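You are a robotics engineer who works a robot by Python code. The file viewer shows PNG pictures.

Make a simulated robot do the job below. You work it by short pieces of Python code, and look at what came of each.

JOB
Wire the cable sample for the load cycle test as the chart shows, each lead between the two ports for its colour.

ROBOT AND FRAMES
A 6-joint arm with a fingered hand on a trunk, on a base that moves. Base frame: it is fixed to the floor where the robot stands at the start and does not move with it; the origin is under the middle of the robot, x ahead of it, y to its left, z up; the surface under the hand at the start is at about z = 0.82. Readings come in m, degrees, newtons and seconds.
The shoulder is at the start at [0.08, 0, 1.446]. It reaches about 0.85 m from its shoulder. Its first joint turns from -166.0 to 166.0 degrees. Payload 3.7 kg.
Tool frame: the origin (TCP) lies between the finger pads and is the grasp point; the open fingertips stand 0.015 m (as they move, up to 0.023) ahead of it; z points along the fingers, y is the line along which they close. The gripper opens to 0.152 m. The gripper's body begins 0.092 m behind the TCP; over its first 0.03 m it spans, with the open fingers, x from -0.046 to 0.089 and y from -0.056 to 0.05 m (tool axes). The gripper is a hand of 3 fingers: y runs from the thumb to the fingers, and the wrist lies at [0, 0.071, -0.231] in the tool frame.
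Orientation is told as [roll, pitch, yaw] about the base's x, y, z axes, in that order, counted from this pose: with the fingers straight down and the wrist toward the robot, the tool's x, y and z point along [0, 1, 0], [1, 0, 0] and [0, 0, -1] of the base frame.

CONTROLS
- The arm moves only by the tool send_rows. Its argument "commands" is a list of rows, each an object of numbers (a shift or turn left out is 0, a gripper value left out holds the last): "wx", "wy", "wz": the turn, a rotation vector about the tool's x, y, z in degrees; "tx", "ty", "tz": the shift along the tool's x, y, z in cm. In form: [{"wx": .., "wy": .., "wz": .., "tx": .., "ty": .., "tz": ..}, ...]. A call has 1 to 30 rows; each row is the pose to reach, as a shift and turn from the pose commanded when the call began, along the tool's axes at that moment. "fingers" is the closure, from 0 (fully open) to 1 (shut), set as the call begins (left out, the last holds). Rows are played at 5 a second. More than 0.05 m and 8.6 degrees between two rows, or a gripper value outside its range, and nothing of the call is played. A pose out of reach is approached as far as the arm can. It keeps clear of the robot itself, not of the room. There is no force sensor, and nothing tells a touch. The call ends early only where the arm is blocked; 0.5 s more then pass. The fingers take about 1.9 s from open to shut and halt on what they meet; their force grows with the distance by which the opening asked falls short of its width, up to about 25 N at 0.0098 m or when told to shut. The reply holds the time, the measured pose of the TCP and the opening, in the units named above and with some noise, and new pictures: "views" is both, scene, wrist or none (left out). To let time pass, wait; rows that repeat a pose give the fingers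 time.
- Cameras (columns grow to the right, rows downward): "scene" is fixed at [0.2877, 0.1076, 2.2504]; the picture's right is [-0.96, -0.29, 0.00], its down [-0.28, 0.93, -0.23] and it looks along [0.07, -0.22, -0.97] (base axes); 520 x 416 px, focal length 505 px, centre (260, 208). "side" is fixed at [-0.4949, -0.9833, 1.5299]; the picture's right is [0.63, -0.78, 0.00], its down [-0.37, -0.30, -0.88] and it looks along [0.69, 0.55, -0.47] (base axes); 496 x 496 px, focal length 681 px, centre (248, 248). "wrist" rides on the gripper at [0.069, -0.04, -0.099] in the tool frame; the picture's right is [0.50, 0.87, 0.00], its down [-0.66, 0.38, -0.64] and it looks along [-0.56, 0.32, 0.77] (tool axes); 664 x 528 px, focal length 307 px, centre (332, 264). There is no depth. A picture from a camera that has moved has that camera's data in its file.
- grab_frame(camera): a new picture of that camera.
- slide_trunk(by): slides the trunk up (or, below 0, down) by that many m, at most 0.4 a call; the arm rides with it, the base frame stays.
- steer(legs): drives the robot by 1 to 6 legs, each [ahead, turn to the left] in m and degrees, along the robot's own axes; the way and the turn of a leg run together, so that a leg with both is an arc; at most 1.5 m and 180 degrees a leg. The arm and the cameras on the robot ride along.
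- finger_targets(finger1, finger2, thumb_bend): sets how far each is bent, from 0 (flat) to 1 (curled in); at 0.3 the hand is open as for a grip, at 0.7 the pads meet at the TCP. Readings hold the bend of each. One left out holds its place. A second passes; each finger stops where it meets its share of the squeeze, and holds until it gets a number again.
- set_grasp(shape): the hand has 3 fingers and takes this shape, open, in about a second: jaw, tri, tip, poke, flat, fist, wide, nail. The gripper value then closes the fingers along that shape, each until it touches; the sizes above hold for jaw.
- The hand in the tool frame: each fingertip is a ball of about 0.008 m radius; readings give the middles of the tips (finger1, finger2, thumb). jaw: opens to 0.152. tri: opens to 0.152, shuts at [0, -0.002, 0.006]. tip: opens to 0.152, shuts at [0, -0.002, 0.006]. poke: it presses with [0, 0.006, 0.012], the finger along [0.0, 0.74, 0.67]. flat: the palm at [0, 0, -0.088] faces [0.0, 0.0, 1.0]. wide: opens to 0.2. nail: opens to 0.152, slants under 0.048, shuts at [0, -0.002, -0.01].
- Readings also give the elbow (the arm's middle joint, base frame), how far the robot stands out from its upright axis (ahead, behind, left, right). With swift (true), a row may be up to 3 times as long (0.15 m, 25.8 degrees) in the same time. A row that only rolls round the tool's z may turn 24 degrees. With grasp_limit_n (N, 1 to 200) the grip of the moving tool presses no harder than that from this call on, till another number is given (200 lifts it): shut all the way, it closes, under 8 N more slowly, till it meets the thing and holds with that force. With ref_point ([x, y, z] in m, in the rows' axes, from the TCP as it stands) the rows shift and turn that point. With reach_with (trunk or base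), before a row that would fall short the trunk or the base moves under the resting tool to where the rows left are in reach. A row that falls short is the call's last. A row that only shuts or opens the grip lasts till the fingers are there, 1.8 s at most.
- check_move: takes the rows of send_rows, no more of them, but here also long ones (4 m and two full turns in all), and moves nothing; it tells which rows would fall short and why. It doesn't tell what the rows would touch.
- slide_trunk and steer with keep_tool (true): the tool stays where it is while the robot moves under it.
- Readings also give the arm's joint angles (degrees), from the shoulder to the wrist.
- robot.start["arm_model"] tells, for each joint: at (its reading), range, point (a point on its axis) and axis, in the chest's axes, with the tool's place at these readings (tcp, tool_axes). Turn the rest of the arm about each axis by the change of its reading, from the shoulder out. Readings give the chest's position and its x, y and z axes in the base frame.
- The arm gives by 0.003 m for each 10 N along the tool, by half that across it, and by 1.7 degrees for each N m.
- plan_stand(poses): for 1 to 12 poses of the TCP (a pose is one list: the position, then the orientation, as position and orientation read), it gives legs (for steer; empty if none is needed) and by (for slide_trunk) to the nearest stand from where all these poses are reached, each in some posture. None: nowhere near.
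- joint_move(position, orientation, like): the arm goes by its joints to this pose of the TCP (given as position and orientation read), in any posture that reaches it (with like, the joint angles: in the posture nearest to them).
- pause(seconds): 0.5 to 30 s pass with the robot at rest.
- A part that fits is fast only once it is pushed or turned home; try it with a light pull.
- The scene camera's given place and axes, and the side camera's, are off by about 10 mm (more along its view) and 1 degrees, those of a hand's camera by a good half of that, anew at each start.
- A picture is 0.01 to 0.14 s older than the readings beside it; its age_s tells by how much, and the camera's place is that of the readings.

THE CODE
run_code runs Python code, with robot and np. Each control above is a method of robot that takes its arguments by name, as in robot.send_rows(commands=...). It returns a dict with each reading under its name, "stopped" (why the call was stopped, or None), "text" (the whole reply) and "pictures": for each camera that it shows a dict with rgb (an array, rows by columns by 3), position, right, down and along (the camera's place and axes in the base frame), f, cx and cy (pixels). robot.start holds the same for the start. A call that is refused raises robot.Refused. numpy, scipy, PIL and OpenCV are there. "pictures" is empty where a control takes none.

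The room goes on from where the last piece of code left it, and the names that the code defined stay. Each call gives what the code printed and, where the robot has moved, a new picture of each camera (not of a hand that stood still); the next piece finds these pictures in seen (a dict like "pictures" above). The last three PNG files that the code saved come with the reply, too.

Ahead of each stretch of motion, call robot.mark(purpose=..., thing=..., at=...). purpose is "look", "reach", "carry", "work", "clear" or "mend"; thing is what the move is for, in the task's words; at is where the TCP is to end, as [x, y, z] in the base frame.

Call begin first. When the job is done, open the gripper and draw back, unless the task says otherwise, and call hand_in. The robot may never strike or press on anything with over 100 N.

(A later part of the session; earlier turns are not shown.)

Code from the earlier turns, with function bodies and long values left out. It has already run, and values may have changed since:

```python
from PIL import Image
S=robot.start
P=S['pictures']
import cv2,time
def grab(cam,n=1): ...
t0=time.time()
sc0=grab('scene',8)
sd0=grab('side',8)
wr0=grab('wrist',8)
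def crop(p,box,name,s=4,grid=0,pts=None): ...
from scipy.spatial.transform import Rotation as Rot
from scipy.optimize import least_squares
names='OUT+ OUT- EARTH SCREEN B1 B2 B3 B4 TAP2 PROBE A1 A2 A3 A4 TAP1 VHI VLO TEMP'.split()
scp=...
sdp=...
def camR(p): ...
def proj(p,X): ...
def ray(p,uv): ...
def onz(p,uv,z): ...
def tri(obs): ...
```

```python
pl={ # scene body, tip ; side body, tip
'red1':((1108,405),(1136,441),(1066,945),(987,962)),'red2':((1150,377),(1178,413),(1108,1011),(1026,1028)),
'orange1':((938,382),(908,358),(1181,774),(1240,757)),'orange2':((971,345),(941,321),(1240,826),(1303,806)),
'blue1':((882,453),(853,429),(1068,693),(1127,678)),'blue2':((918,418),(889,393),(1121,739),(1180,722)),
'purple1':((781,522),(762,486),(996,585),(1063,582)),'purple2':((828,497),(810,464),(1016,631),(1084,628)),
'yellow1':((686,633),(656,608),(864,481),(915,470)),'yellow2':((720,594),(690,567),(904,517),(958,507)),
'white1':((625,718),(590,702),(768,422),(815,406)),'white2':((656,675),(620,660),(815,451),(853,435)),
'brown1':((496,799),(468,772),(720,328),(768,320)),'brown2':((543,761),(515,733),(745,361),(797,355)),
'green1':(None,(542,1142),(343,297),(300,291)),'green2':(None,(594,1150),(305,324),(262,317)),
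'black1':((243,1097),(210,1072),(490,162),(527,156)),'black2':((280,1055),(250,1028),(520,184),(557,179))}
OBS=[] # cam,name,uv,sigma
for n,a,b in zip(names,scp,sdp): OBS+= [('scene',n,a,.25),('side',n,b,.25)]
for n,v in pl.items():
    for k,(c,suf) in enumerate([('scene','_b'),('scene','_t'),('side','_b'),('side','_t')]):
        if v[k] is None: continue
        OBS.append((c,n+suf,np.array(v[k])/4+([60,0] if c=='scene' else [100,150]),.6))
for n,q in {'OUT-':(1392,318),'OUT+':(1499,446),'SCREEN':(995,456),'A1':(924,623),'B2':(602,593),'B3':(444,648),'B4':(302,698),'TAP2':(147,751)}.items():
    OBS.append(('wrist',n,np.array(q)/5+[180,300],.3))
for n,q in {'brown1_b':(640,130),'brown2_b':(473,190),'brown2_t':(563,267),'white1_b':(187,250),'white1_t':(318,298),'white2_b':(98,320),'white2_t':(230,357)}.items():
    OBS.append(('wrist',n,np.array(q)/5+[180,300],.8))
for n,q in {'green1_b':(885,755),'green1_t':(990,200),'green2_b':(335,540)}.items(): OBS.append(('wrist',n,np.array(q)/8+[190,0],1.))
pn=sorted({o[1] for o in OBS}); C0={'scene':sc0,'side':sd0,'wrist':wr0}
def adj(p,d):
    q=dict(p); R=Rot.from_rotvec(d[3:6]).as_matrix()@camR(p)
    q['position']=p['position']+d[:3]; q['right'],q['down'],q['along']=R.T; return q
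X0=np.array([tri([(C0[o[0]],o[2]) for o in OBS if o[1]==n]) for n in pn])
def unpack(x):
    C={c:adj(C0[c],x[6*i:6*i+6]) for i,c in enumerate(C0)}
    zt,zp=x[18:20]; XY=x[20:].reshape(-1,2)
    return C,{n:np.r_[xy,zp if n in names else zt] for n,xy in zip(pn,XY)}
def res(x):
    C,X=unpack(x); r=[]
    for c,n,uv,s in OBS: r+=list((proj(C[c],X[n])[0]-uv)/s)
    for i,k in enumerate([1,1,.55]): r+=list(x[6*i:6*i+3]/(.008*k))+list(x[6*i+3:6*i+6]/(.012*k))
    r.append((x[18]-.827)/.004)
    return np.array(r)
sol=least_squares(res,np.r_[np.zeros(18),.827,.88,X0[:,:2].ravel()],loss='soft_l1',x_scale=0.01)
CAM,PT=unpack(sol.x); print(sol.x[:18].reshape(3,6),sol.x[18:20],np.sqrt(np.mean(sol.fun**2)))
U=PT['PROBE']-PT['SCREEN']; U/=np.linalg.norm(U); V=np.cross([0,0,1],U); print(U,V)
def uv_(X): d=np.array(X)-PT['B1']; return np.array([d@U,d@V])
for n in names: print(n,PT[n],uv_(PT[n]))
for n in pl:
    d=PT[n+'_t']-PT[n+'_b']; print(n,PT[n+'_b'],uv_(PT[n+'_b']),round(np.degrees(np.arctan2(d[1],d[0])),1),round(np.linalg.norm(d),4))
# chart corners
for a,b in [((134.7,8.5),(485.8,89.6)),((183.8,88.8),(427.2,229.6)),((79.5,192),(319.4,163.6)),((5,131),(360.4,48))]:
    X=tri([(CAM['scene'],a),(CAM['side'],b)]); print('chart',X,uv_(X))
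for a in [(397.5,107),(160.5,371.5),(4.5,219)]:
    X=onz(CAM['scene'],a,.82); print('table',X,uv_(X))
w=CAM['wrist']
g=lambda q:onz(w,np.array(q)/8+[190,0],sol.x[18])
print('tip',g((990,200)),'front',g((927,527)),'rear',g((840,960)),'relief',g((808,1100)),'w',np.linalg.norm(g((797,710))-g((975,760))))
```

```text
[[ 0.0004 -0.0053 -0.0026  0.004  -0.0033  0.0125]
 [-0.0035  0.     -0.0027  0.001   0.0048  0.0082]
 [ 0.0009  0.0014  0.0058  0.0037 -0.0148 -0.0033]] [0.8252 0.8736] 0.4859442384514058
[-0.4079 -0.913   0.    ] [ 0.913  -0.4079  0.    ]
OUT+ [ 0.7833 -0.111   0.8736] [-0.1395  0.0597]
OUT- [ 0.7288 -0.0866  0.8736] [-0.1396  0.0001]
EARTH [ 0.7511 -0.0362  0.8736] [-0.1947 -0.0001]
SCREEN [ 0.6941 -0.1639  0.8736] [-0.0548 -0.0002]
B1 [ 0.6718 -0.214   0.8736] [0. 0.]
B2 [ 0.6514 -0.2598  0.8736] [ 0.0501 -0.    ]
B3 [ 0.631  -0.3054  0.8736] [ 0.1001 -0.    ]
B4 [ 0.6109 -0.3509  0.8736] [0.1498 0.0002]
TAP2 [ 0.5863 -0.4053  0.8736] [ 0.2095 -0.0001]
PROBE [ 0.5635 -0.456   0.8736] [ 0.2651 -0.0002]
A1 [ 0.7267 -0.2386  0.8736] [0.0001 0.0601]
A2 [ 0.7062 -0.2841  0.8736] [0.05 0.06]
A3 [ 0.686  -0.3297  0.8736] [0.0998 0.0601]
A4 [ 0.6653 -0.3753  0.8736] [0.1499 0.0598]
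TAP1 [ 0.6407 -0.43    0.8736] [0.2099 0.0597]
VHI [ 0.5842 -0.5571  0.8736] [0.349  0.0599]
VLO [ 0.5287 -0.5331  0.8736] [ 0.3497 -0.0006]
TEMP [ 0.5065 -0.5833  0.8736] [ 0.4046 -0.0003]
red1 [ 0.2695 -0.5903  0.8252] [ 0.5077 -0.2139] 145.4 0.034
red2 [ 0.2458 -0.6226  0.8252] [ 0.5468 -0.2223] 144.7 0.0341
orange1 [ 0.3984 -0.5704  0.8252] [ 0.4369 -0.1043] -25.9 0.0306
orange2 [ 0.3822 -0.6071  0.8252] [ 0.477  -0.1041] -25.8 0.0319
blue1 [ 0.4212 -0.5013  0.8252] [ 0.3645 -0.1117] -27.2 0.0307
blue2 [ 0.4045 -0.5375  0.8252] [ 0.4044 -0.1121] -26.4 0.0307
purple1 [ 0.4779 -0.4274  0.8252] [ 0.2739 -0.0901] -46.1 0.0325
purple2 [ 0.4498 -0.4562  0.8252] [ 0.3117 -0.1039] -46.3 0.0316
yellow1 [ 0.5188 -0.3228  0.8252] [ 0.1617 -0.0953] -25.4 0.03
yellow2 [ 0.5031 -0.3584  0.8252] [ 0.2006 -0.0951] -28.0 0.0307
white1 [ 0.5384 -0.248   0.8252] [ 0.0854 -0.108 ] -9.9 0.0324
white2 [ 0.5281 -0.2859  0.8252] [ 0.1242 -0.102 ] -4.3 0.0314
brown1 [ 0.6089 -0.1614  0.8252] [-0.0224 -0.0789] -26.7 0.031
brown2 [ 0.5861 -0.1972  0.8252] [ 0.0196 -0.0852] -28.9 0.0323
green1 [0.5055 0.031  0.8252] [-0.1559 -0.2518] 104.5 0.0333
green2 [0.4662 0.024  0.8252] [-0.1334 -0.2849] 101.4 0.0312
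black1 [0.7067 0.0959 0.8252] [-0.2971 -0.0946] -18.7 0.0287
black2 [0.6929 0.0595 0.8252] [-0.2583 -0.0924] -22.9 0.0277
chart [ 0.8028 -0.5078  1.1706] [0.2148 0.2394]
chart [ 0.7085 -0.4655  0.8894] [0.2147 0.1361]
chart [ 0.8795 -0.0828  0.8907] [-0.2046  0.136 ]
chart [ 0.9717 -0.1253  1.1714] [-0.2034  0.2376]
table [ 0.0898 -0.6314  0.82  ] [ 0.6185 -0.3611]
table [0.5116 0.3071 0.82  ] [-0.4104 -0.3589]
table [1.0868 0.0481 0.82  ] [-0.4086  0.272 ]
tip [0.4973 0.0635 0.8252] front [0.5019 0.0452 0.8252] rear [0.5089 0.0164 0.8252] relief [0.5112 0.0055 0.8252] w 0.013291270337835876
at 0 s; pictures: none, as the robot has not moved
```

```python
AM=S['arm_model']; JI=[0,1,3,4,5,6]
Q0=np.array(AM['at'])[JI]; JP=np.array(AM['point'])[JI]; JA=np.array(AM['axis'])[JI]; JA/=np.linalg.norm(JA,axis=1)[:,None]
JR=np.array(AM['range'])[JI]; T0=np.array(AM['tcp']); R0=np.array(AM['tool_axes']).T
CH0=np.array([0,0,1.4454])
def rod(a,t):
    K=np.array([[0,-a[2],a[1]],[a[2],0,-a[0]],[-a[1],a[0],0]]); return np.eye(3)+np.sin(t)*K+(1-np.cos(t))*K@K
def fk(q,full=False):
    R=np.eye(3);t=np.zeros(3);P=[];A=[]
    for i in range(6):
        P.append(R@JP[i]+t);A.append(R@JA[i])
        Ri=rod(JA[i],np.radians(q[i]-Q0[i])); t=R@(JP[i]-Ri@JP[i])+t; R=R@Ri
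    return (R@T0+t,R@R0,np.array(P),np.array(A)) if full else (R@T0+t,R@R0)
# chest axes: points of the model are given from the chest position
def ik(p,R,q,st,it=60):
    # st=(x,y,heading,chest z)
    Rb=rod([0,0,1],np.radians(st[2])); p=Rb.T@(np.array(p)-[st[0],st[1],st[3]]); R=Rb.T@R; q=np.array(q,float)
    for k in range(it):
        t,Rq,P,A=fk(q,True); e=np.r_[p-t,0.3*Rot.from_matrix(R@Rq.T).as_rotvec()]
        if np.linalg.norm(e)<2e-5: break
        J=np.r_[np.cross(A,t-P).T,0.3*A.T]
        dq=np.degrees(np.linalg.solve(J.T@J+1e-5*np.eye(6),J.T@e)); dq*=min(1,15/np.abs(dq).max()); q+=dq
    return q,np.linalg.norm(e)
def margin(q): return np.min(np.r_[q-JR[:,0],JR[:,1]-q])
RD=np.array([[0,1,0],[1,0,0],[0,0,-1.]]).T
def R_of(o): return Rot.from_euler('xyz',o,degrees=True).as_matrix()@RD
def o_of(R): return Rot.from_matrix(R@RD.T).as_euler('xyz',degrees=True)
E3=np.array([np.cos(np.pi/6),.5,0]); EZ=np.array([0,0,1.]); EP=np.cross(EZ,E3); BT=np.array([E3,EP,EZ]).T
def Rh(az,tilt):
    # finger1 side toward azimuth az; tilt>0: fingers point along az; tilt<0: hand leans over toward az
    h=np.array([np.cos(np.radians(az)),np.sin(np.radians(az)),0]);t=np.radians(tilt)
    z=-np.cos(t)*EZ+np.sin(t)*h; e=np.sin(t)*EZ+np.cos(t)*h
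    return np.array([e,np.cross(z,e),z]).T@BT.T
def path_ik(ways,q,st,n=12):
    out=[]
    for (p0,a0,t0),(p1,a1,t1) in zip(ways[:-1],ways[1:]):
        for s in np.linspace(0,1,n+1)[1:]:
            q,e=ik(np.array(p0)*(1-s)+np.array(p1)*s,Rh(a0+(a1-a0)*s,t0+(t1-t0)*s),q,st); out.append(np.r_[q,e*1000,margin(q)])
    return np.array(out)
print(uv_([0,0,0]), o_of(Rh(60,0)))
def stand(u,v,z,hd=-24): 
    X=PT['B1']+U*u+V*v; return (X[0],X[1],hd,z)
for st in [(0,0,0,1.445),(0,0,0,1.25),stand(.08,-.67,1.25),stand(.08,-.67,1.15)]:
  print('stand',np.round(st,3))
  for plug,port in [('brown1','EARTH'),('brown2','SCREEN'),('yellow2','A2'),('orange2','VHI')]:
    for az in [-115,-145,-175]:
        w=[(T0+CH0,60,0),(PT[plug+'_b']+[0,0,.08],-25,60),(PT[plug+'_b'],-25,60),(PT[plug+'_b']+[0,0,.1],-25,60),(PT[port]+[0,0,.06],az,-30),(PT[port]+[0,0,.02],az,-30)]
        o=path_ik(w,Q0,st)
        print(plug,port,az,'pick',o[23,:6].round(),'ins',o[-1,:6].round(),'err',o[12:,6].max().round(1),'marg',o[12:,7].min().round())
```

```text
[ 0.0786 -0.7007] [ 0.  0. -0.]
stand [0.    0.    0.    1.445]
brown1 EARTH -115 pick [ 22.  24.  33.  64. -36.  -4.] ins [ 15.  55.   5.  51. -19. 139.] err 133.5 marg 3.0
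brown1 EARTH -145 pick [ 22.  24.  33.  64. -36.  -4.] ins [  7.  48.  14.  41.  -2. 167.] err 35.1 marg -37.0
brown1 EARTH -175 pick [ 22.  24.  33.  64. -36.  -4.] ins [ -1.  48.  16. -67. -27. 295.] err 56.2 marg -123.0
brown2 SCREEN -115 pick [ 29.  22.  36.  62. -42.  -6.] ins [ 29.  55.   5.  66. -37. 116.] err 87.2 marg 3.0
brown2 SCREEN -145 pick [ 29.  22.  36.  62. -42.  -6.] ins [ 23.  48.  12.  82. -13. 119.] err 18.9 marg 8.0
brown2 SCREEN -175 pick [ 29.  22.  36.  62. -42.  -6.] ins [ 14.  41.  25. -65. -20. 285.] err 0.0 marg -113.0
yellow2 A2 -115 pick [ 55.  35.  13.  61. -55. -28.] ins [ 38.  48.  27.  48. -47. 135.] err 146.3 marg -41.0
yellow2 A2 -145 pick [ 55.  35.  13.  61. -55. -28.] ins [ 34.  50.  16.  35. -14. 161.] err 118.0 marg -43.0
yellow2 A2 -175 pick [ 55.  35.  13.  61. -55. -28.] ins [ 26.  51.   9. -12.  -1. 226.] err 70.5 marg -64.0
orange2 VHI -115 pick [ 79.  43.  21.  38. -79. -25.] ins [ 60.  56.  21.  44. -72. 119.] err 253.6 marg 19.0
orange2 VHI -145 pick [ 79.  43.  21.  38. -79. -25.] ins [ 60.  53.  21.  32. -37. 153.] err 221.4 marg 19.0
orange2 VHI -175 pick [ 79.  43.  21.  38. -79. -25.] ins [ 55.  50.  21.   4. -13. 197.] err 154.1 marg -25.0
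stand [0.   0.   0.   1.25]
brown1 EARTH -115 pick [ 22.  12.  96.  34. -73.  44.] ins [ 14.  58.  33.  46. -49. 153.] err 0.0 marg 11.0
brown1 EARTH -145 pick [ 22.  12.  96.  34. -73.  44.] ins [  8.  44.  64.   3. -48. 207.] err 0.0 marg -35.0
brown1 EARTH -175 pick [ 22.  12.  96.  34. -73.  44.] ins [ -1.  44.  64. -36. -60. 251.] err 0.0 marg -79.0
brown2 SCREEN -115 pick [ 29.  11.  97.  37. -77.  39.] ins [ 29.  56.  39.  52. -62. 145.] err 0.0 marg 14.0
brown2 SCREEN -145 pick [ 29.  11.  97.  37. -77.  39.] ins [ 23.  40.  73.  19. -55. 189.] err 0.0 marg -20.0
brown2 SCREEN -175 pick [ 29.  11.  97.  37. -77.  39.] ins [ 14.  36.  80. -21. -60. 232.] err 0.0 marg -60.0
yellow2 A2 -115 pick [ 55.  20.  85.  47. -91.  18.] ins [ 38.  71.   8.  56. -57. 129.] err 60.9 marg 6.0
yellow2 A2 -145 pick [ 55.  20.  85.  47. -91.  18.] ins [ 34.  57.  37.  37. -44. 166.] err 0.0 marg -1.0
yellow2 A2 -175 pick [ 55.  20.  85.  47. -91.  18.] ins [ 26.  46.  60. -10. -47. 222.] err 0.0 marg -50.0
orange2 VHI -115 pick [ 79.  57.  18.  44. -89. -20.] ins [ 60.  65.  28.  51. -81. 127.] err 167.7 marg -0.0
orange2 VHI -145 pick [ 79.  57.  18.  44. -89. -20.] ins [ 59.  75.   1.  49. -46. 138.] err 115.4 marg -1.0
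orange2 VHI -175 pick [ 79.  57.  18.  44. -89. -20.] ins [ 55.  69.  12.  27. -25. 176.] err 80.7 marg -4.0
stand [  0.027  -0.014 -24.      1.25 ]
brown1 EARTH -115 pick [ -8.   6. 103.  30. -71.  50.] ins [-14.  49.  54.  37. -55. 167.] err 0.0 marg 0.0
brown1 EARTH -145 pick [ -8.   6. 103.  30. -71.  50.] ins [-21.  39.  74.  -3. -53. 213.] err 0.0 marg -41.0
brown1 EARTH -175 pick [ -8.   6. 103.  30. -71.  50.] ins [-31.  40.  71. -39. -65. 253.] err 0.0 marg -81.0
brown2 SCREEN -115 pick [ -0.   5. 105.  34. -75.  44.] ins [  1.  45.  62.  46. -67. 157.] err 0.0 marg 9.0
brown2 SCREEN -145 pick [ -0.   5. 105.  34. -75.  44.] ins [ -5.  33.  85.  14. -60. 196.] err 0.0 marg -26.0
brown2 SCREEN -175 pick [ -0.   5. 105.  34. -75.  44.] ins [-15.  31.  89. -25. -65. 235.] err 0.0 marg -63.0
yellow2 A2 -115 pick [ 30.  11.  97.  47. -93.  22.] ins [ 11.  65.  20.  57. -61. 133.] err 17.3 marg 5.0
yellow2 A2 -145 pick [ 30.  11.  97.  47. -93.  22.] ins [  7.  45.  62.  28. -53. 179.] err 0.0 marg -10.0
yellow2 A2 -175 pick [ 30.  11.  97.  47. -93.  22.] ins [ -1.  38.  75. -13. -55. 224.] err 0.0 marg -52.0
orange2 VHI -115 pick [ 56.  57.  14.  47. -87. -24.] ins [ 35.  76.   1.  54. -75. 114.] err 132.9 marg -1.0
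orange2 VHI -145 pick [ 56.  57.  14.  47. -87. -24.] ins [ 35.  69.  12.  54. -50. 136.] err 63.3 marg 7.0
orange2 VHI -175 pick [ 56.  57.  14.  47. -87. -24.] ins [ 30.  58.  36.  27. -38. 178.] err 26.9 marg -12.0
stand [  0.027  -0.014 -24.      1.15 ]
brown1 EARTH -115 pick [ -8.  13. 118.  28. -90.  61.] ins [-14.  54.  65.  32. -68. 177.] err 0.0 marg -8.0
brown1 EARTH -145 pick [ -8.  13. 118.  28. -90.  61.] ins [-21.  46.  83.  -2. -69. 212.] err 0.0 marg -40.0
brown1 EARTH -175 pick [ -8.  13. 118.  28. -90.  61.] ins [-31.  47.  80. -36. -78. 243.] err 0.0 marg -71.0
brown2 SCREEN -115 pick [ -0.  12. 120.  33. -93.  56.] ins [  1.  51.  72.  43. -79. 169.] err 0.0 marg -4.0
brown2 SCREEN -145 pick [ -0.  12. 120.  33. -93.  56.] ins [ -5.  42.  93.  12. -76. 200.] err 0.0 marg -29.0
brown2 SCREEN -175 pick [ -0.  12. 120.  33. -93.  56.] ins [-15.  39.  97. -23. -81. 228.] err 0.0 marg -56.0
yellow2 A2 -115 pick [  30.   17.  112.   50. -106.   37.] ins [ 11.  71.  28.  53. -70. 144.] err 0.0 marg -8.0
yellow2 A2 -145 pick [  30.   17.  112.   50. -106.   37.] ins [  7.  51.  72.  24. -68. 187.] err 0.0 marg -17.0
yellow2 A2 -175 pick [  30.   17.  112.   50. -106.   37.] ins [ -1.  46.  84. -11. -71. 220.] err 0.0 marg -48.0
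orange2 VHI -115 pick [  56.   50.   51.   50. -107.   -1.] ins [ 35.  80.   9.  54. -82. 123.] err 116.9 marg -3.0
orange2 VHI -145 pick [  56.   50.   51.   50. -107.   -1.] ins [ 35.  76.  18.  49. -60. 146.] err 56.5 marg -2.0
orange2 VHI -175 pick [  56.   50.   51.   50. -107.   -1.] ins [ 30.  93. -24.  59. -19. 143.] err 20.3 marg -29.0
at 0 s; pictures: none, as the robot has not moved
```

```python
def paz(n): d=PT[n+'_t']-PT[n+'_b']; return np.degrees(np.arctan2(d[1],d[0]))
qp=np.array([22,12,96,34,-73,44.])
for st in [(0,0,0,1.3),(0,0,0,1.22),stand(.09,-.665,1.28,-30)]:
  print('stand',np.round(st,3))
  for plug,port in [('brown1','EARTH'),('brown2','OUT+'),('yellow2','A2'),('yellow2','B1'),('orange2','VHI'),('purple2','TEMP')]:
    for az in [100,130,160]:
        a=paz(plug)
        w=[(PT[plug+'_b']+[0,0,.08],a,60),(PT[plug+'_b'],a,60),(PT[plug+'_b']+[0,0,.1],a,60),(PT[port]+[0,0,.1],az,-30),(PT[port]+[0,0,.02],az,-30)]
        o=path_ik(w,qp,st)
        print(plug,port,az,'pick',o[11,:6].round(),'ins',o[-1,:6].round(),'err',o[3:,6].max().round(1),o[-1,6].round(1),'marg',o[3:,7].min().round())
```

```text
stand [0.  0.  0.  1.3]
brown1 EARTH 100 pick [ 22.  11.  86.  35. -63.  40.] ins [ -10.   72.    1.  -34. -115.  -13.] err 166.2 166.2 marg -9.0
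brown1 EARTH 130 pick [ 22.  11.  86.  35. -63.  40.] ins [-10.  64.  15. -55. -93. -45.] err 105.6 71.1 marg -10.0
brown1 EARTH 160 pick [ 22.  11.  86.  35. -63.  40.] ins [ -7.  56.  27. -60. -67. -66.] err 74.3 0.0 marg -13.0
brown2 OUT+ 100 pick [ 27.  10.  88.  37. -65.  37.] ins [  -4.   66.   18.  -39. -120.  -25.] err 194.8 194.8 marg -17.0
brown2 OUT+ 130 pick [ 27.  10.  88.  37. -65.  37.] ins [ -4.  69.   4. -55. -84. -45.] err 131.0 90.7 marg -4.0
brown2 OUT+ 160 pick [ 27.  10.  88.  37. -65.  37.] ins [  0.  60.  20. -58. -58. -69.] err 93.3 25.8 marg -12.0
yellow2 A2 100 pick [ 54.  18.  76.  47. -81.  13.] ins [  11.   60.   26.  -51. -105.  -44.] err 117.3 106.4 marg -16.0
yellow2 A2 130 pick [ 54.  18.  76.  47. -81.  13.] ins [ 13.  67.   6. -62. -69. -52.] err 81.6 30.0 marg -5.0
yellow2 A2 160 pick [ 54.  18.  76.  47. -81.  13.] ins [ 19.  48.  45. -47. -51. -93.] err 83.8 0.0 marg -12.0
yellow2 B1 100 pick [ 54.  18.  76.  47. -81.  13.] ins [   5.   64.   14.  -51. -104.  -35.] err 69.5 64.4 marg -10.0
yellow2 B1 130 pick [ 54.  18.  76.  47. -81.  13.] ins [  7.  51.  39. -60. -84. -63.] err 53.0 0.0 marg -13.0
yellow2 B1 160 pick [ 54.  18.  76.  47. -81.  13.] ins [ 13.  35.  70. -45. -64. -98.] err 51.3 0.0 marg -9.0
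orange2 VHI 100 pick [ 79.  58.   8.  44. -81. -25.] ins [ 37.  68.   8. -56. -74. -53.] err 178.9 105.6 marg -3.0
orange2 VHI 130 pick [ 79.  58.   8.  44. -81. -25.] ins [ 42.  66.   8. -57. -42. -73.] err 177.0 60.9 marg -2.0
orange2 VHI 160 pick [ 79.  58.   8.  44. -81. -25.] ins [  49.   64.   12.  -18.  -18. -128.] err 181.3 45.4 marg -2.0
purple2 TEMP 100 pick [ 61.  21.  72.  45. -72.  20.] ins [ 43.  66.  10. -59. -69. -56.] err 138.3 65.0 marg -5.0
purple2 TEMP 130 pick [ 61.  21.  72.  45. -72.  20.] ins [ 49.  62.  15. -57. -41. -77.] err 128.5 19.9 marg -10.0
purple2 TEMP 160 pick [ 61.  21.  72.  45. -72.  20.] ins [  57.   69.   -1.  -14.   -8. -134.] err 123.0 4.6 marg -19.0
stand [0.   0.   0.   1.22]
brown1 EARTH 100 pick [ 22.  13. 101.  32. -77.  50.] ins [ -10.   77.    4.  -35. -122.  -18.] err 153.8 153.8 marg -17.0
brown1 EARTH 130 pick [ 22.  13. 101.  32. -77.  50.] ins [ -10.   67.   24.  -57. -100.  -54.] err 99.5 46.0 marg -22.0
brown1 EARTH 160 pick [ 22.  13. 101.  32. -77.  50.] ins [ -7.  85. -22. -70. -58. -45.] err 79.5 0.0 marg -33.0
brown2 OUT+ 100 pick [ 27.  12. 103.  33. -79.  47.] ins [  -4.   68.   26.  -43. -125.  -34.] err 170.8 165.2 marg -26.0
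brown2 OUT+ 130 pick [ 27.  12. 103.  33. -79.  47.] ins [ -3.  71.  16. -56. -91. -55.] err 126.2 71.1 marg -17.0
brown2 OUT+ 160 pick [ 27.  12. 103.  33. -79.  47.] ins [  0.  75.   3. -62. -58. -65.] err 86.4 0.0 marg -15.0
yellow2 A2 100 pick [ 54.  19.  92.  46. -93.  25.] ins [  11.   76.    5.  -51. -103.  -40.] err 118.3 91.0 marg -15.0
yellow2 A2 130 pick [ 54.  19.  92.  46. -93.  25.] ins [ 13.  68.  19. -59. -77. -64.] err 88.6 6.5 marg -19.0
yellow2 A2 160 pick [ 54.  19.  92.  46. -93.  25.] ins [ 19.  89. -33. -84. -35. -43.] err 72.1 0.0 marg -42.0
yellow2 B1 100 pick [ 54.  19.  92.  46. -93.  25.] ins [   5.   66.   25.  -55. -113.  -46.] err 65.8 42.9 marg -23.0
yellow2 B1 130 pick [ 54.  19.  92.  46. -93.  25.] ins [  7.  88. -29. -66. -70. -35.] err 49.0 0.0 marg -38.0
yellow2 B1 160 pick [ 54.  19.  92.  46. -93.  25.] ins [ 13.  96. -53. -98. -40. -21.] err 44.1 0.0 marg -61.0
orange2 VHI 100 pick [ 79.  61.  16.  45. -89. -18.] ins [ 37.  69.  21. -55. -83. -64.] err 173.8 83.8 marg -17.0
orange2 VHI 130 pick [ 79.  61.  16.  45. -89. -18.] ins [ 42.  67.  23. -49. -54. -86.] err 169.5 26.7 marg -16.0
orange2 VHI 160 pick [ 79.  61.  16.  45. -89. -18.] ins [  49.   76.    0.  -27.  -19. -119.] err 173.9 5.9 marg -16.0
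purple2 TEMP 100 pick [ 61.  22.  88.  42. -84.  32.] ins [ 43.  75.   6. -59. -73. -59.] err 132.7 41.1 marg -9.0
purple2 TEMP 130 pick [ 61.  22.  88.  42. -84.  32.] ins [ 49.  81. -11. -67. -38. -65.] err 119.8 0.0 marg -24.0
purple2 TEMP 160 pick [ 61.  22.  88.  42. -84.  32.] ins [  57.   83.  -17.  -24.   -7. -125.] err 114.3 0.0 marg -28.0
stand [  0.028  -0.025 -30.      1.28 ]
brown1 EARTH 100 pick [-18.   5.  98.  28. -63.  52.] ins [ -45.   64.   23.  -34. -130.  -17.] err 161.5 161.5 marg -24.0
brown1 EARTH 130 pick [-18.   5.  98.  28. -63.  52.] ins [-46.  67.  11. -54. -98. -40.] err 88.4 63.2 marg -13.0
brown1 EARTH 160 pick [-18.   5.  98.  28. -63.  52.] ins [-44.  75. -13. -68. -64. -42.] err 67.7 0.0 marg -30.0
brown2 OUT+ 100 pick [-12.   3. 101.  30. -65.  49.] ins [ -39.   68.   16.  -37. -123.  -20.] err 177.8 177.8 marg -18.0
brown2 OUT+ 130 pick [-12.   3. 101.  30. -65.  49.] ins [-39.  73.  -1. -55. -87. -39.] err 97.4 71.3 marg -13.0
brown2 OUT+ 160 pick [-12.   3. 101.  30. -65.  49.] ins [-36.  67.   7. -64. -62. -57.] err 80.2 1.4 marg -15.0
yellow2 A2 100 pick [ 20.   7.  96.  45. -85.  22.] ins [ -24.   67.   12.  -50. -105.  -36.] err 78.9 76.3 marg -19.0
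yellow2 A2 130 pick [ 20.   7.  96.  45. -85.  22.] ins [-23.  58.  28. -60. -82. -60.] err 49.9 0.0 marg -20.0
yellow2 A2 160 pick [ 20.   7.  96.  45. -85.  22.] ins [-17.  39.  66. -45. -65. -98.] err 41.4 0.0 marg -19.0
yellow2 B1 100 pick [ 20.   7.  96.  45. -85.  22.] ins [ -30.   66.   12.  -49. -109.  -31.] err 42.3 42.3 marg -25.0
yellow2 B1 130 pick [ 20.   7.  96.  45. -85.  22.] ins [-30.  81. -29. -65. -72. -26.] err 12.3 0.0 marg -42.0
yellow2 B1 160 pick [ 20.   7.  96.  45. -85.  22.] ins [ -25.   89.  -55. -100.  -46.  -10.] err 5.7 0.0 marg -66.0
orange2 VHI 100 pick [ 50.  53.  15.  47. -84. -25.] ins [  3.  70.   4. -59. -79. -48.] err 113.5 48.7 marg -2.0
orange2 VHI 130 pick [ 50.  53.  15.  47. -84. -25.] ins [  8.  53.  38. -53. -59. -83.] err 110.7 0.0 marg -12.0
orange2 VHI 160 pick [ 50.  53.  15.  47. -84. -25.] ins [  16.   46.   53.  -18.  -42. -129.] err 111.1 0.0 marg -13.0
purple2 TEMP 100 pick [ 29.   9.  93.  42. -77.  29.] ins [  9.  65.  11. -62. -75. -53.] err 73.4 6.1 marg -18.0
purple2 TEMP 130 pick [ 29.   9.  93.  42. -77.  29.] ins [ 15.  42.  62. -44. -61. -99.] err 64.7 0.0 marg -14.0
purple2 TEMP 160 pick [ 29.   9.  93.  42. -77.  29.] ins [  24.   39.   66.   -7.  -46. -142.] err 60.6 0.0 marg -14.0
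at 0 s; pictures: none, as the robot has not moved
```

```python
crop(sc0,(240,200,520,416),'a.png',5,20)
crop(sd0,(0,180,330,496),'b.png',4,20)
crop(sd0,(140,80,270,220),'c.png',9,10)
```

```text
at 0 s; pictures: a.png, b.png, c.png
```

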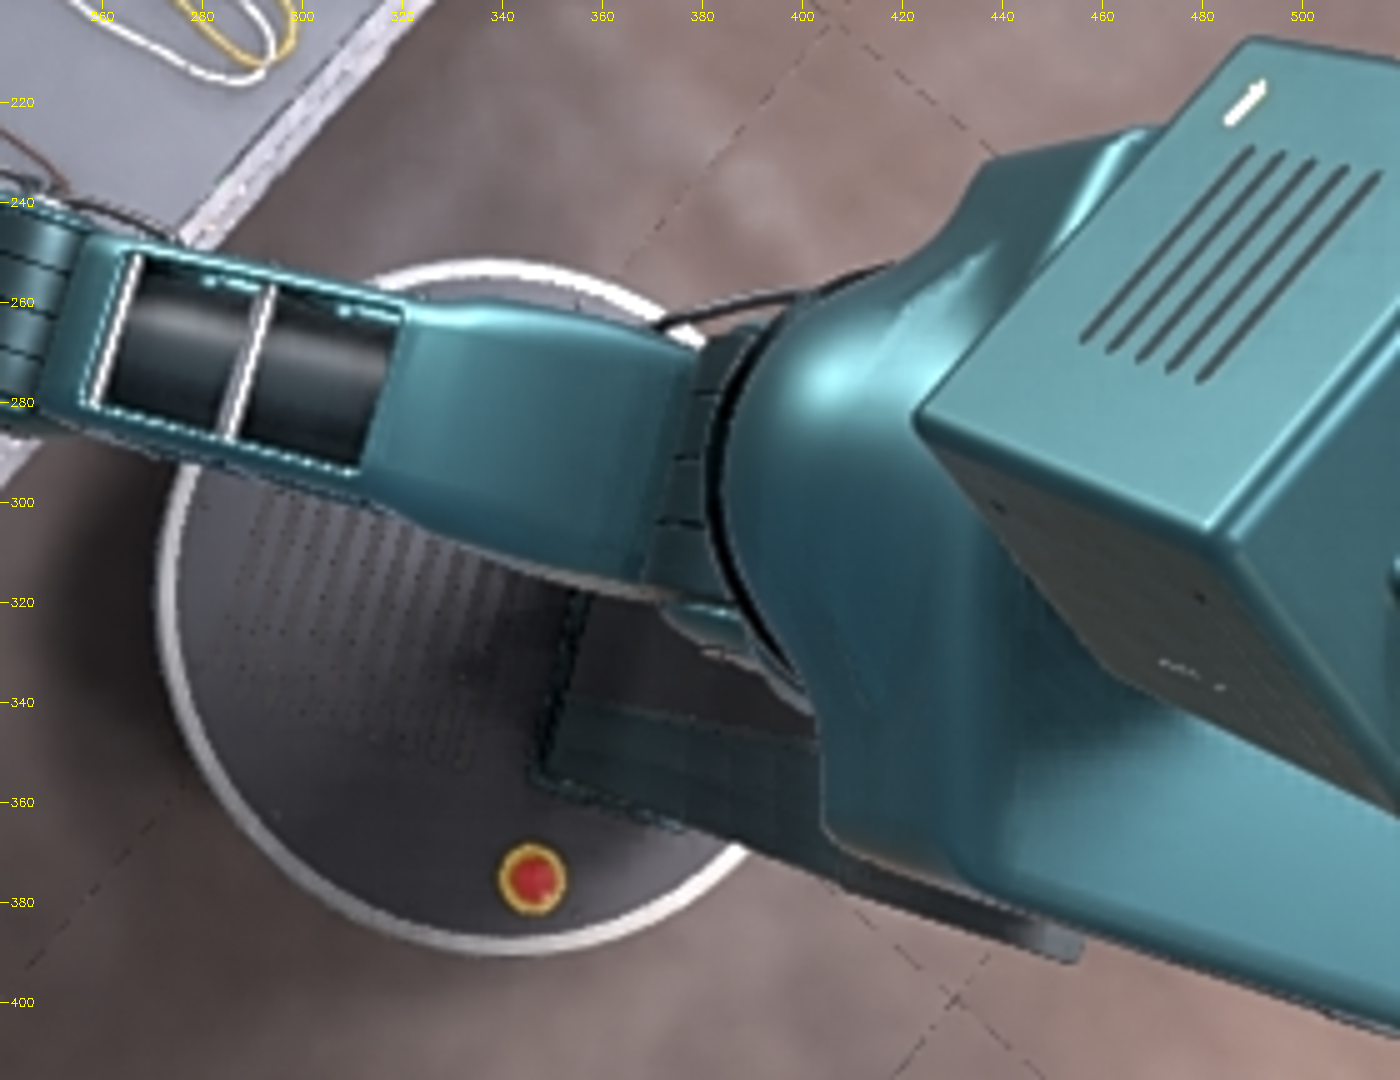

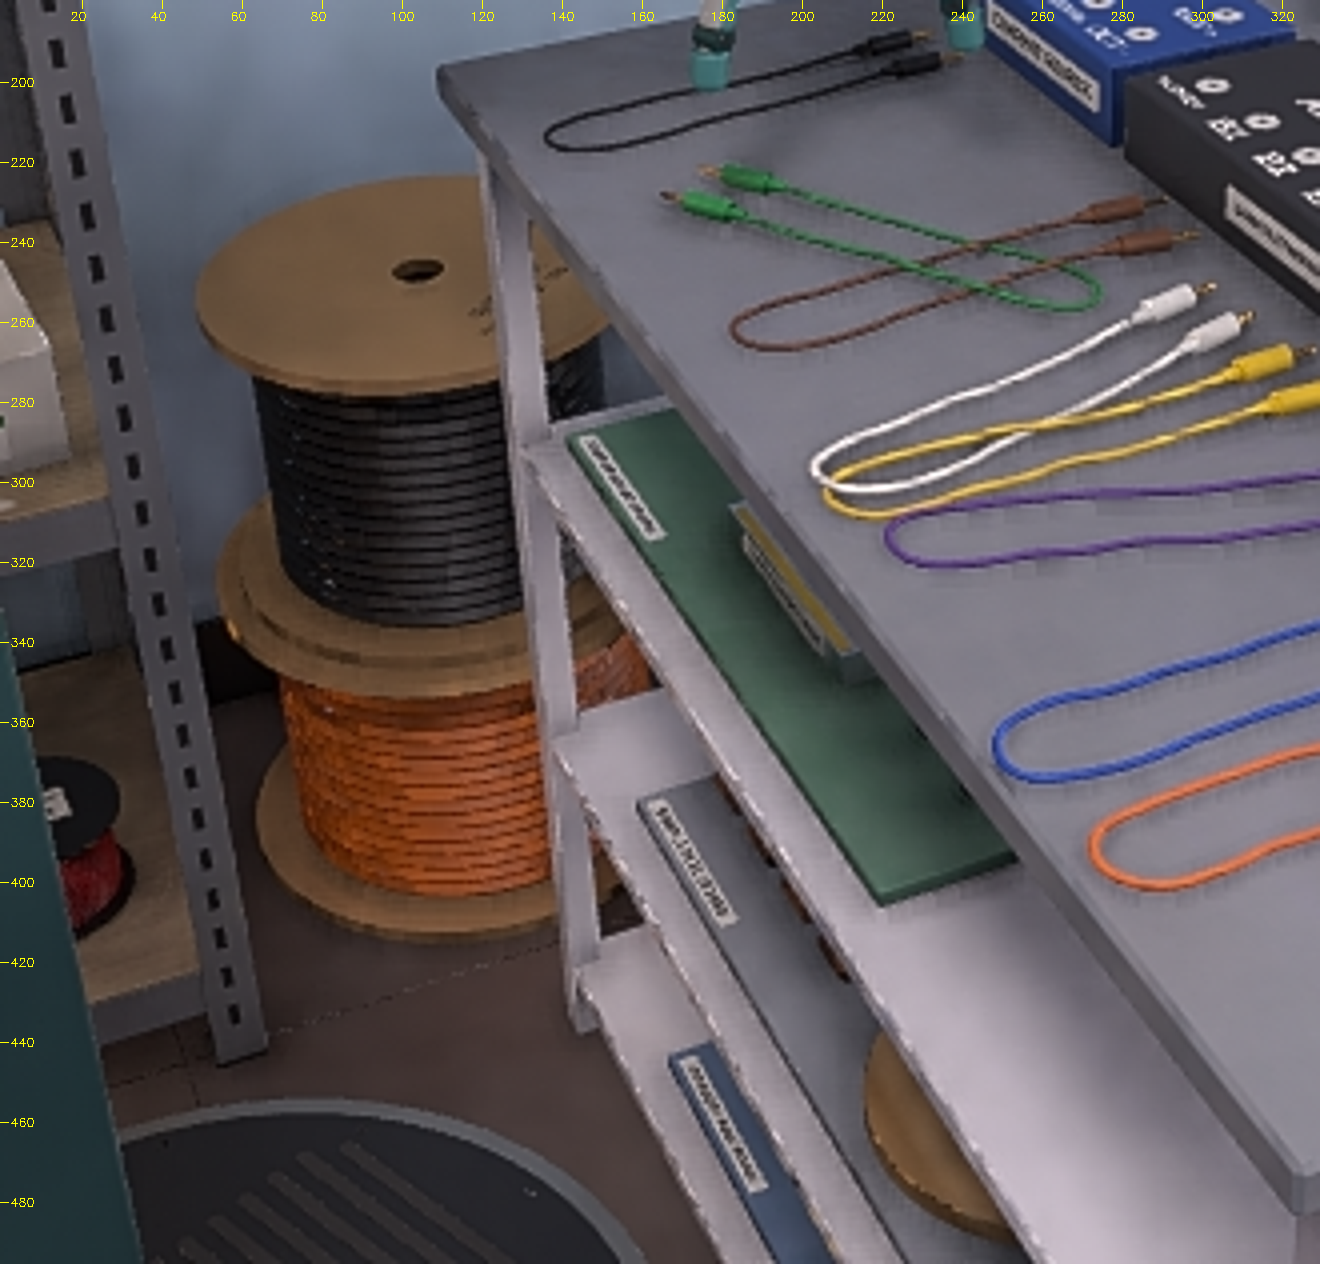

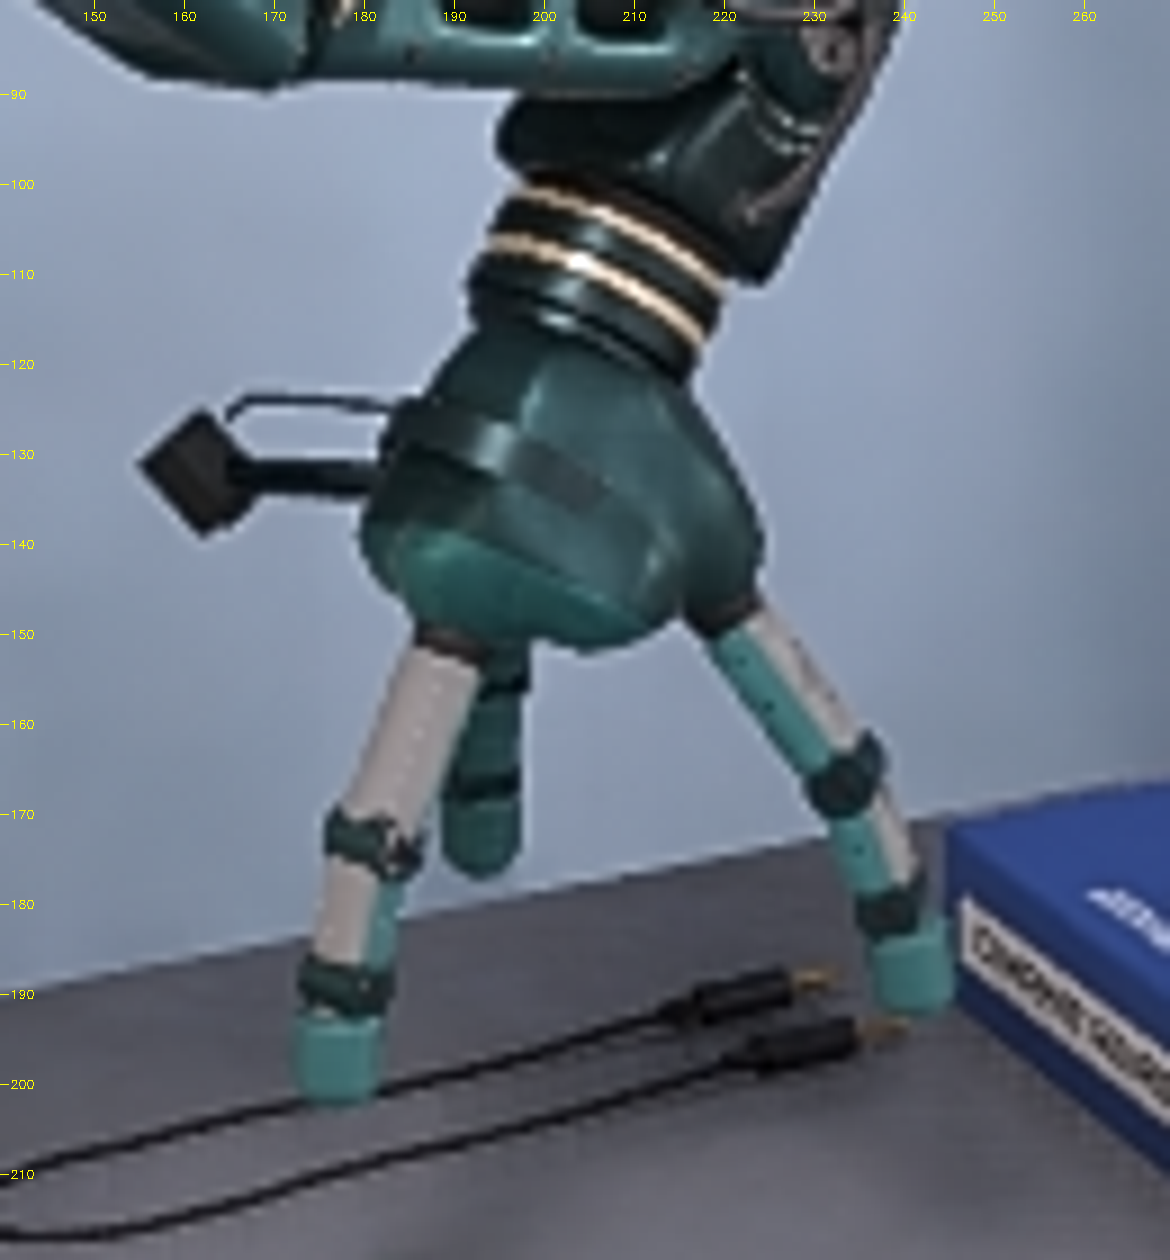

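```python
rim=np.array([(156,600),(490,259),(510,955),(250,840),(745,870),(380,277),(690,325),(178,468)])/5+[240,200]
for z in [.2,.25,.3,.35]:
    X=np.array([onz(CAM['scene'],q,z) for q in rim])[:,:2]
    s=least_squares(lambda c:np.linalg.norm(X-c[:2],axis=1)-c[2],[0,0,.27]); print(z,s.x, uv_(onz(CAM['side'],(80,1100/4+180),z)))
print('leg foot',uv_(onz(CAM['side'],(578/4,1032/4+180),0)))
# fingertips in the cameras
Rs=R_of(S['orientation']);ps=np.array(S['position'])
ft=np.array(S['fingertips'])@Rs.T+ps
print(proj(CAM['side'],ft),proj(CAM['wrist'],ft),proj(wr0,ft))
qi=np.array([15,55,40,46,-55,150.])
for st in [stand(.1,-.652,z,-24) for z in (1.17,1.22,1.27)]:
  print(np.round(st,3))
  for port in names:
    ok=[]
    for az in range(-90,-170,-5):
        q,e=ik(PT[port]+[0,0,.02],Rh(az,-30),qi,st)
        q2,e2=ik(PT[port]+[0,0,.07],Rh(az,-30),q,st)
        if e<1e-4 and e2<1e-4 and min(margin(q),margin(q2))>2 and q[2]>12: ok.append(az+24)
    print(' ',port,ok)
  for n in pl:
    if n[:3] in('red','gre'): continue
    q,e=ik(PT[n+'_b'],Rh(paz(n),60),qp,st); print('  ',n,q.round(),round(e,3),end=';')
  print()
```

```text
0.2 [-0.0005 -0.0032  0.271 ] [-0.201  -0.5662]
0.25 [ 0.0065 -0.0006  0.2643] [-0.149  -0.5733]
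0.3 [0.0136 0.002  0.2577] [-0.097  -0.5804]
0.35 [0.0206 0.0045 0.2511] [-0.045  -0.5875]
leg foot [-0.3896 -0.34  ]
[[192.8861 173.7758]
 [240.4355 188.9825]
 [177.3807 198.3523]] [[523.5681 144.2224]
 [327.5046 350.9036]
 [120.1405 147.6816]] [[541.8123 151.0424]
 [331.4953 359.6865]
 [120.5191 151.0674]]
[  0.036  -0.039 -24.      1.17 ]
  OUT+ [-86]
  OUT- [-66, -71, -76, -81]
  EARTH [-66, -71, -76]
  SCREEN [-66, -71, -76, -81]
  B1 [-66, -71, -76, -81, -86]
  B2 [-66, -71, -76, -81, -86, -91]
  B3 [-66, -71, -76, -81, -86, -91, -96]
  B4 [-71, -76, -81, -86, -91, -96, -101]
  TAP2 [-81, -86, -91, -96, -101, -106]
  PROBE [-91, -96, -101, -106, -111, -116]
  A1 [-81, -86, -91, -96]
  A2 [-86, -91, -96, -101]
  A3 [-91, -96, -101]
  A4 [-96, -101, -106]
  TAP1 [-101, -106, -111, -116]
  VHI [-126, -131]
  VLO [-111, -116, -121, -126]
  TEMP [-121, -126, -131]
   orange1 [  54.   36.   75.   52. -111.    9.] 0.0;   orange2 [  57.   42.   62.   51. -109.    2.] 0.0;   blue1 [  49.   24.   95.   54. -111.   20.] 0.0;   blue2 [  52.   30.   85.   53. -112.   14.] 0.0;   purple1 [ 29.  11. 115.  38. -93.  48.] 0.0;   purple2 [ 36.  13. 114.  41. -96.  44.] 0.0;   yellow1 [  22.    9.  119.   45. -101.   41.] 0.0;   yellow2 [  27.   11.  117.   46. -102.   39.] 0.0;   white1 [  17.    9.  119.   50. -107.   35.] 0.0;   white2 [  24.   14.  111.   55. -114.   26.] 0.0;   brown1 [-13.   9. 119.  24. -85.  64.] 0.0;   brown2 [ -7.   7. 122.  27. -87.  61.] 0.0;   black1 [-47.  28.  89.   5. -69.  83.] 0.0;   black2 [-44.  24.  95.   4. -71.  85.] 0.0;
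[  0.036  -0.039 -24.      1.22 ]
  OUT+ [-86, -91]
  OUT- [-66, -71, -76, -81]
  EARTH [-71, -76, -81]
  SCREEN [-66, -71, -76, -81, -86]
  B1 [-66, -71, -76, -81, -86, -91]
  B2 [-66, -71, -76, -81, -86, -91, -96]
  B3 [-71, -76, -81, -86, -91, -96, -101]
  B4 [-76, -81, -86, -91, -96, -101, -106]
  TAP2 [-86, -91, -96, -101, -106, -111]
  PROBE [-96, -101, -106, -111, -116, -121]
  A1 [-86, -91, -96, -101]
  A2 [-91, -96, -101]
  A3 [-91, -96, -101, -106]
  A4 [-96, -101, -106, -111]
  TAP1 [-106, -111, -116]
  VHI [-131, -136]
  VLO [-111, -116, -121, -126, -131]
  TEMP [-126, -131, -136]
   orange1 [  54.   34.   66.   50. -105.    1.] 0.0;   orange2 [  57.   42.   51.   48. -102.   -7.] 0.0;   blue1 [  49.   22.   87.   51. -105.   12.] 0.0;   blue2 [  52.   28.   78.   51. -106.    6.] 0.0;   purple1 [ 29.   8. 108.  38. -85.  42.] 0.0;   purple2 [ 36.   9. 106.  41. -88.  37.] 0.0;   yellow1 [ 22.   5. 111.  44. -93.  33.] 0.0;   yellow2 [ 27.   7. 109.  45. -94.  31.] 0.0;   white1 [  17.    5.  112.   48. -100.   27.] 0.0;   white2 [  24.   11.  104.   52. -108.   18.] 0.0;   brown1 [-13.   5. 112.  25. -75.  59.] 0.0;   brown2 [ -7.   3. 114.  27. -77.  56.] 0.0;   black1 [-47.  26.  82.   6. -59.  82.] 0.0;   black2 [-44.  22.  87.   4. -61.  84.] 0.0;
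[  0.036  -0.039 -24.      1.27 ]
  OUT+ [-96]
  OUT- [-71, -76, -81, -86]
  EARTH [-76, -81, -86]
  SCREEN [-71, -76, -81, -86, -91]
  B1 [-71, -76, -81, -86, -91, -96]
  B2 [-71, -76, -81, -86, -91, -96, -101]
  B3 [-76, -81, -86, -91, -96, -101, -106]
  B4 [-81, -86, -91, -96, -101, -106, -111]
  TAP2 [-91, -96, -101, -106, -111, -116]
  PROBE [-101, -106, -111, -116, -121, -126]
  A1 [-91, -96, -101]
  A2 [-96, -101, -106]
  A3 [-96, -101, -106, -111]
  A4 [-101, -106, -111, -116]
  TAP1 [-111, -116, -121]
  VHI [-136]
  VLO [-116, -121, -126, -131, -136]
  TEMP [-131, -136, -141]
   orange1 [ 54.  35.  55.  48. -97.  -8.] 0.0;   orange2 [ 57.  45.  34.  47. -92. -18.] 0.0;   blue1 [ 49.  21.  78.  49. -99.   4.] 0.0;   blue2 [ 52.  27.  68.  49. -99.  -2.] 0.0;   purple1 [ 29.   6.  99.  39. -76.  35.] 0.0;   purple2 [ 36.   7.  98.  42. -80.  30.] 0.0;   yellow1 [ 22.   3. 103.  44. -86.  25.] 0.0;   yellow2 [ 27.   5. 101.  45. -87.  24.] 0.0;   white1 [ 17.   3. 103.  47. -92.  19.] 0.0;   white2 [  24.    9.   96.   50. -101.    9.] 0.0;   brown1 [-13.   3. 103.  26. -65.  54.] 0.0;   brown2 [ -7.   1. 106.  29. -67.  51.] 0.0;   black1 [-47.  25.  72.   7. -49.  80.] 0.0;   black2 [-44.  21.  78.   4. -51.  83.] 0.0;
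at 0 s; pictures: none, as the robot has not moved
```

```python
import pickle
def grab(cam,n=1):
    ims=[];Ps=[];Rs=[]
    for i in range(n):
        p=robot.grab_frame(camera=cam)['pictures'][cam]; ims.append(np.asarray(p['rgb']).astype(np.float32)); Ps.append(p['position']);Rs.append(camR(p))
    p=dict(p); p['rgb']=np.mean(ims,0); p['position']=np.mean(Ps,0)
    R=Rot.from_matrix(np.array(Rs)).mean(); p['right'],p['down'],p['along']=R.as_matrix().T
    p['sd']=(np.std(Ps,0),np.degrees((Rot.from_matrix(np.array(Rs))*R.inv()).as_rotvec().std(0)))
    return p
w0=grab('wrist',12); print(w0['sd'],w0['position'])
w=S['pictures']['wrist']
print(Rs.T@(w['position']-ps)); print(Rs.T@camR(w))
print(robot.check_move(commands=[dict(tz=-1)])['text'])
```

```text
(array([0., 0., 0.]), array([0., 0., 0.])) [0.498  0.073  1.0231]
[ 0.07   -0.0401 -0.0996]
[[ 0.5014 -0.6615 -0.5577]
 [ 0.8652  0.3842  0.3222]
 [ 0.0012 -0.6441  0.765 ]]
would fall short: row 1 (row 1: joint 5 at its end (1 is at the shoulder); short by 0.008 m and 0.0 degrees; no clear posture reaches the last pose from here; it does with the tool turned by [0.0, -30.0, 0.0] degrees about the base axes; with reach_with the robot looks for a place from which the rows are in reach)
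fingertips at the last pose, as now bent (base frame): [[0.58, 0.077, 0.927], [0.58, -0.069, 0.927], [0.454, 0.004, 0.927]]
at 0 s; pictures: scene, wrist, side
```

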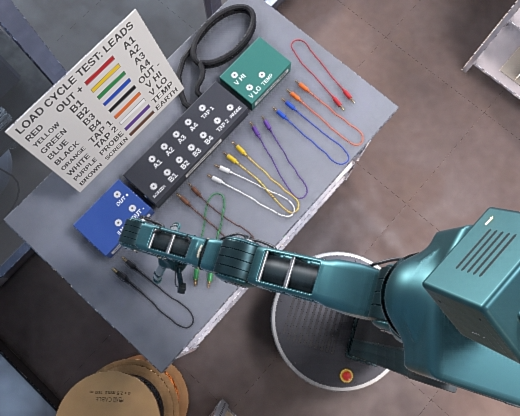

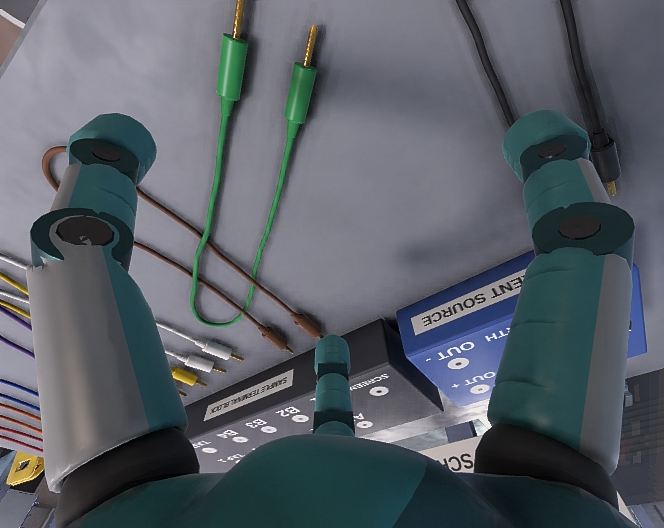

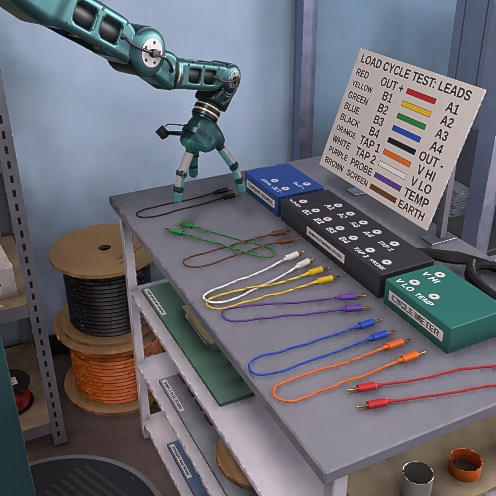

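```python
LOG=[];WV=[]
last=S
def show(r):
    print({k:r[k] for k in ['stopped','time','position','orientation','grip_width','bend','fingertips','joint angles','chest position'] if k in r})
def rec(r):
    global last; last=r; LOG.append({k:v for k,v in r.items() if k!='pictures'}); return r
def snap(n=3,tag=''):
    p=grab('wrist',n); p['r']=LOG[-1] if LOG else S; p['tag']=tag; WV.append(p); return p
wr0['r']=S; wr0['tag']='start'; WV.append(wr0)
robot.mark(purpose='reach',thing='brown lead',at=[0.553,-0.232,0.9235])
r=rec(robot.steer(legs=[[0.063,-24]])); print(r['text'])
p=snap(4,'after steer'); print(p['position'],p['sd'])
```

```text
time: 1.8
position: [0.5558, -0.2267, 0.9231]
orientation: [0.1, 0.0, -23.9]
grip_width: 0.1519
shape: jaw
bend: [0.3, 0.3, 0.3]
fingertips: [[0.073, 0.0416, 0.0065], [-0.0734, 0.0425, 0.0062], [0.0004, -0.0839, 0.006]]
joint angles: [-0.5, 50.3, 0.0, 24.9, 0.3, -115.2, 0.5]
elbow: [0.3978, -0.1576, 1.2552]
trunk travel left (down, up): [-0.806, 0.034]
robot x, y, heading: [0.0617, -0.0156, -23.9]
stands out: [0.659, 0.268, 0.304, 0.304]
chest position: [0.0613, -0.011, 1.4455]
chest axes: [[0.9139, -0.4059, 0.0011], [0.4059, 0.9139, -0.0007], [-0.0007, 0.0011, 1.0]]
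[ 0.5458 -0.1487  1.0241] (array([0., 0., 0.]), array([0., 0., 0.]))
at 2 s; pictures: scene, wrist, side
```

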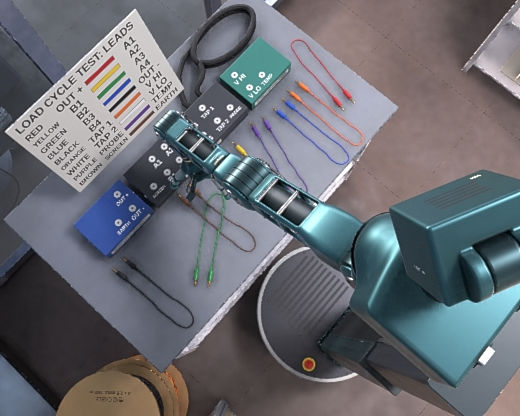

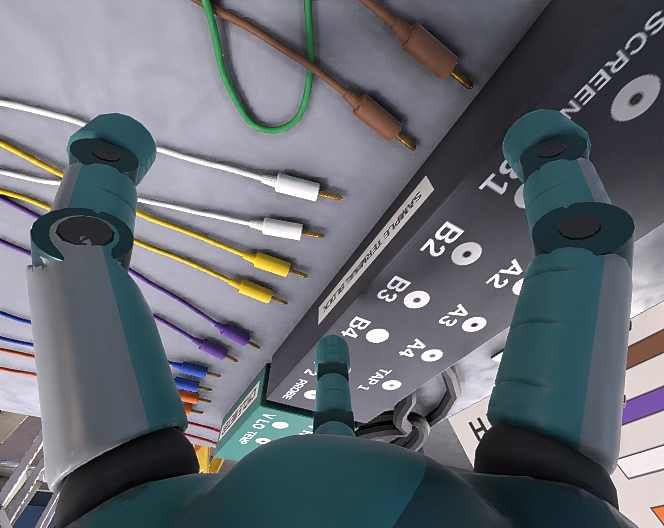

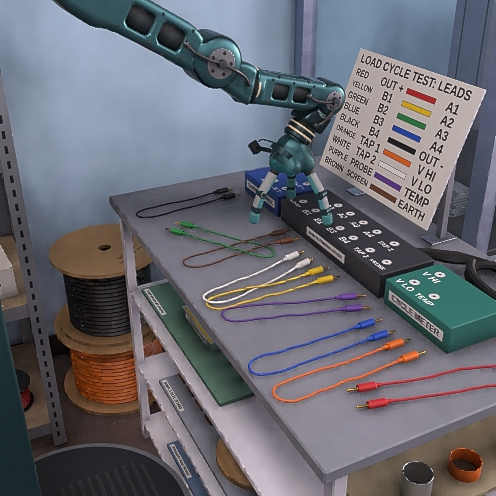

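```python
p=WV[-1]
def tool(r): return np.array(r['position']),R_of(r['orientation'])
for v in WV:
    a,R=tool(v['r']); print(R.T@(v['position']-a)); print(R.T@camR(v))
crop(p,(590,55,664,140),'a.png',12,10)
crop(p,(330,0,500,170),'b.png',7,10)
def stand_now():
    x,y,h=last['robot x, y, heading']; return (x,y,h,last['chest position'][2])
def qnow(): return np.array(last['joint angles'])[JI]
st=stand_now()
w=[(np.array(last['position']),60-24,0),(PT['brown1_b']+[-.03,0,.13],5,35),(PT['brown1_b']+[-.02,.01,.06],paz('brown1'),60)]
print(path_ik(w,qnow(),st,6).round(1))
```

```text
[ 0.07   -0.0401 -0.0996]
[[ 0.5014 -0.6615 -0.5577]
 [ 0.8652  0.3842  0.3222]
 [ 0.0012 -0.6441  0.765 ]]
[ 0.0674 -0.0407 -0.1009]
[[ 0.4996 -0.6611 -0.5598]
 [ 0.8663  0.3817  0.3223]
 [ 0.0006 -0.6459  0.7634]]
[[   0.8   42.1   43.6    7.9 -122.3    4.7    0.    -7.3]
 [   2.2   36.7   55.3   15.4 -124.3    9.7    0.    -9.3]
 [   3.3   31.6   65.2   22.6 -123.9   15.1    0.    -8.9]
 [   4.    26.6   74.    28.8 -121.5   20.3    0.    -6.5]
 [   4.3   21.6   81.9   33.8 -117.3   24.9    0.    -2.3]
 [   4.    16.5   89.    37.2 -111.4   28.6    0.     3.6]
 [   3.9   12.3   90.7   38.2 -103.2   29.5    0.    11.8]
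 [   3.2    8.3   91.7   38.8  -93.9   30.1    0.    21.1]
 [   1.7    4.6   91.7   39.1  -83.7   30.6    0.    31.3]
 [  -0.5    1.4   90.6   39.2  -72.4   31.2    0.    42.6]
 [  -3.7   -1.    88.1   39.1  -60.    32.1    0.    55. ]
 [  -7.8   -2.4   84.2   38.6  -46.8   33.8    0.    62.8]]
at 2 s; pictures: a.png, b.png
```

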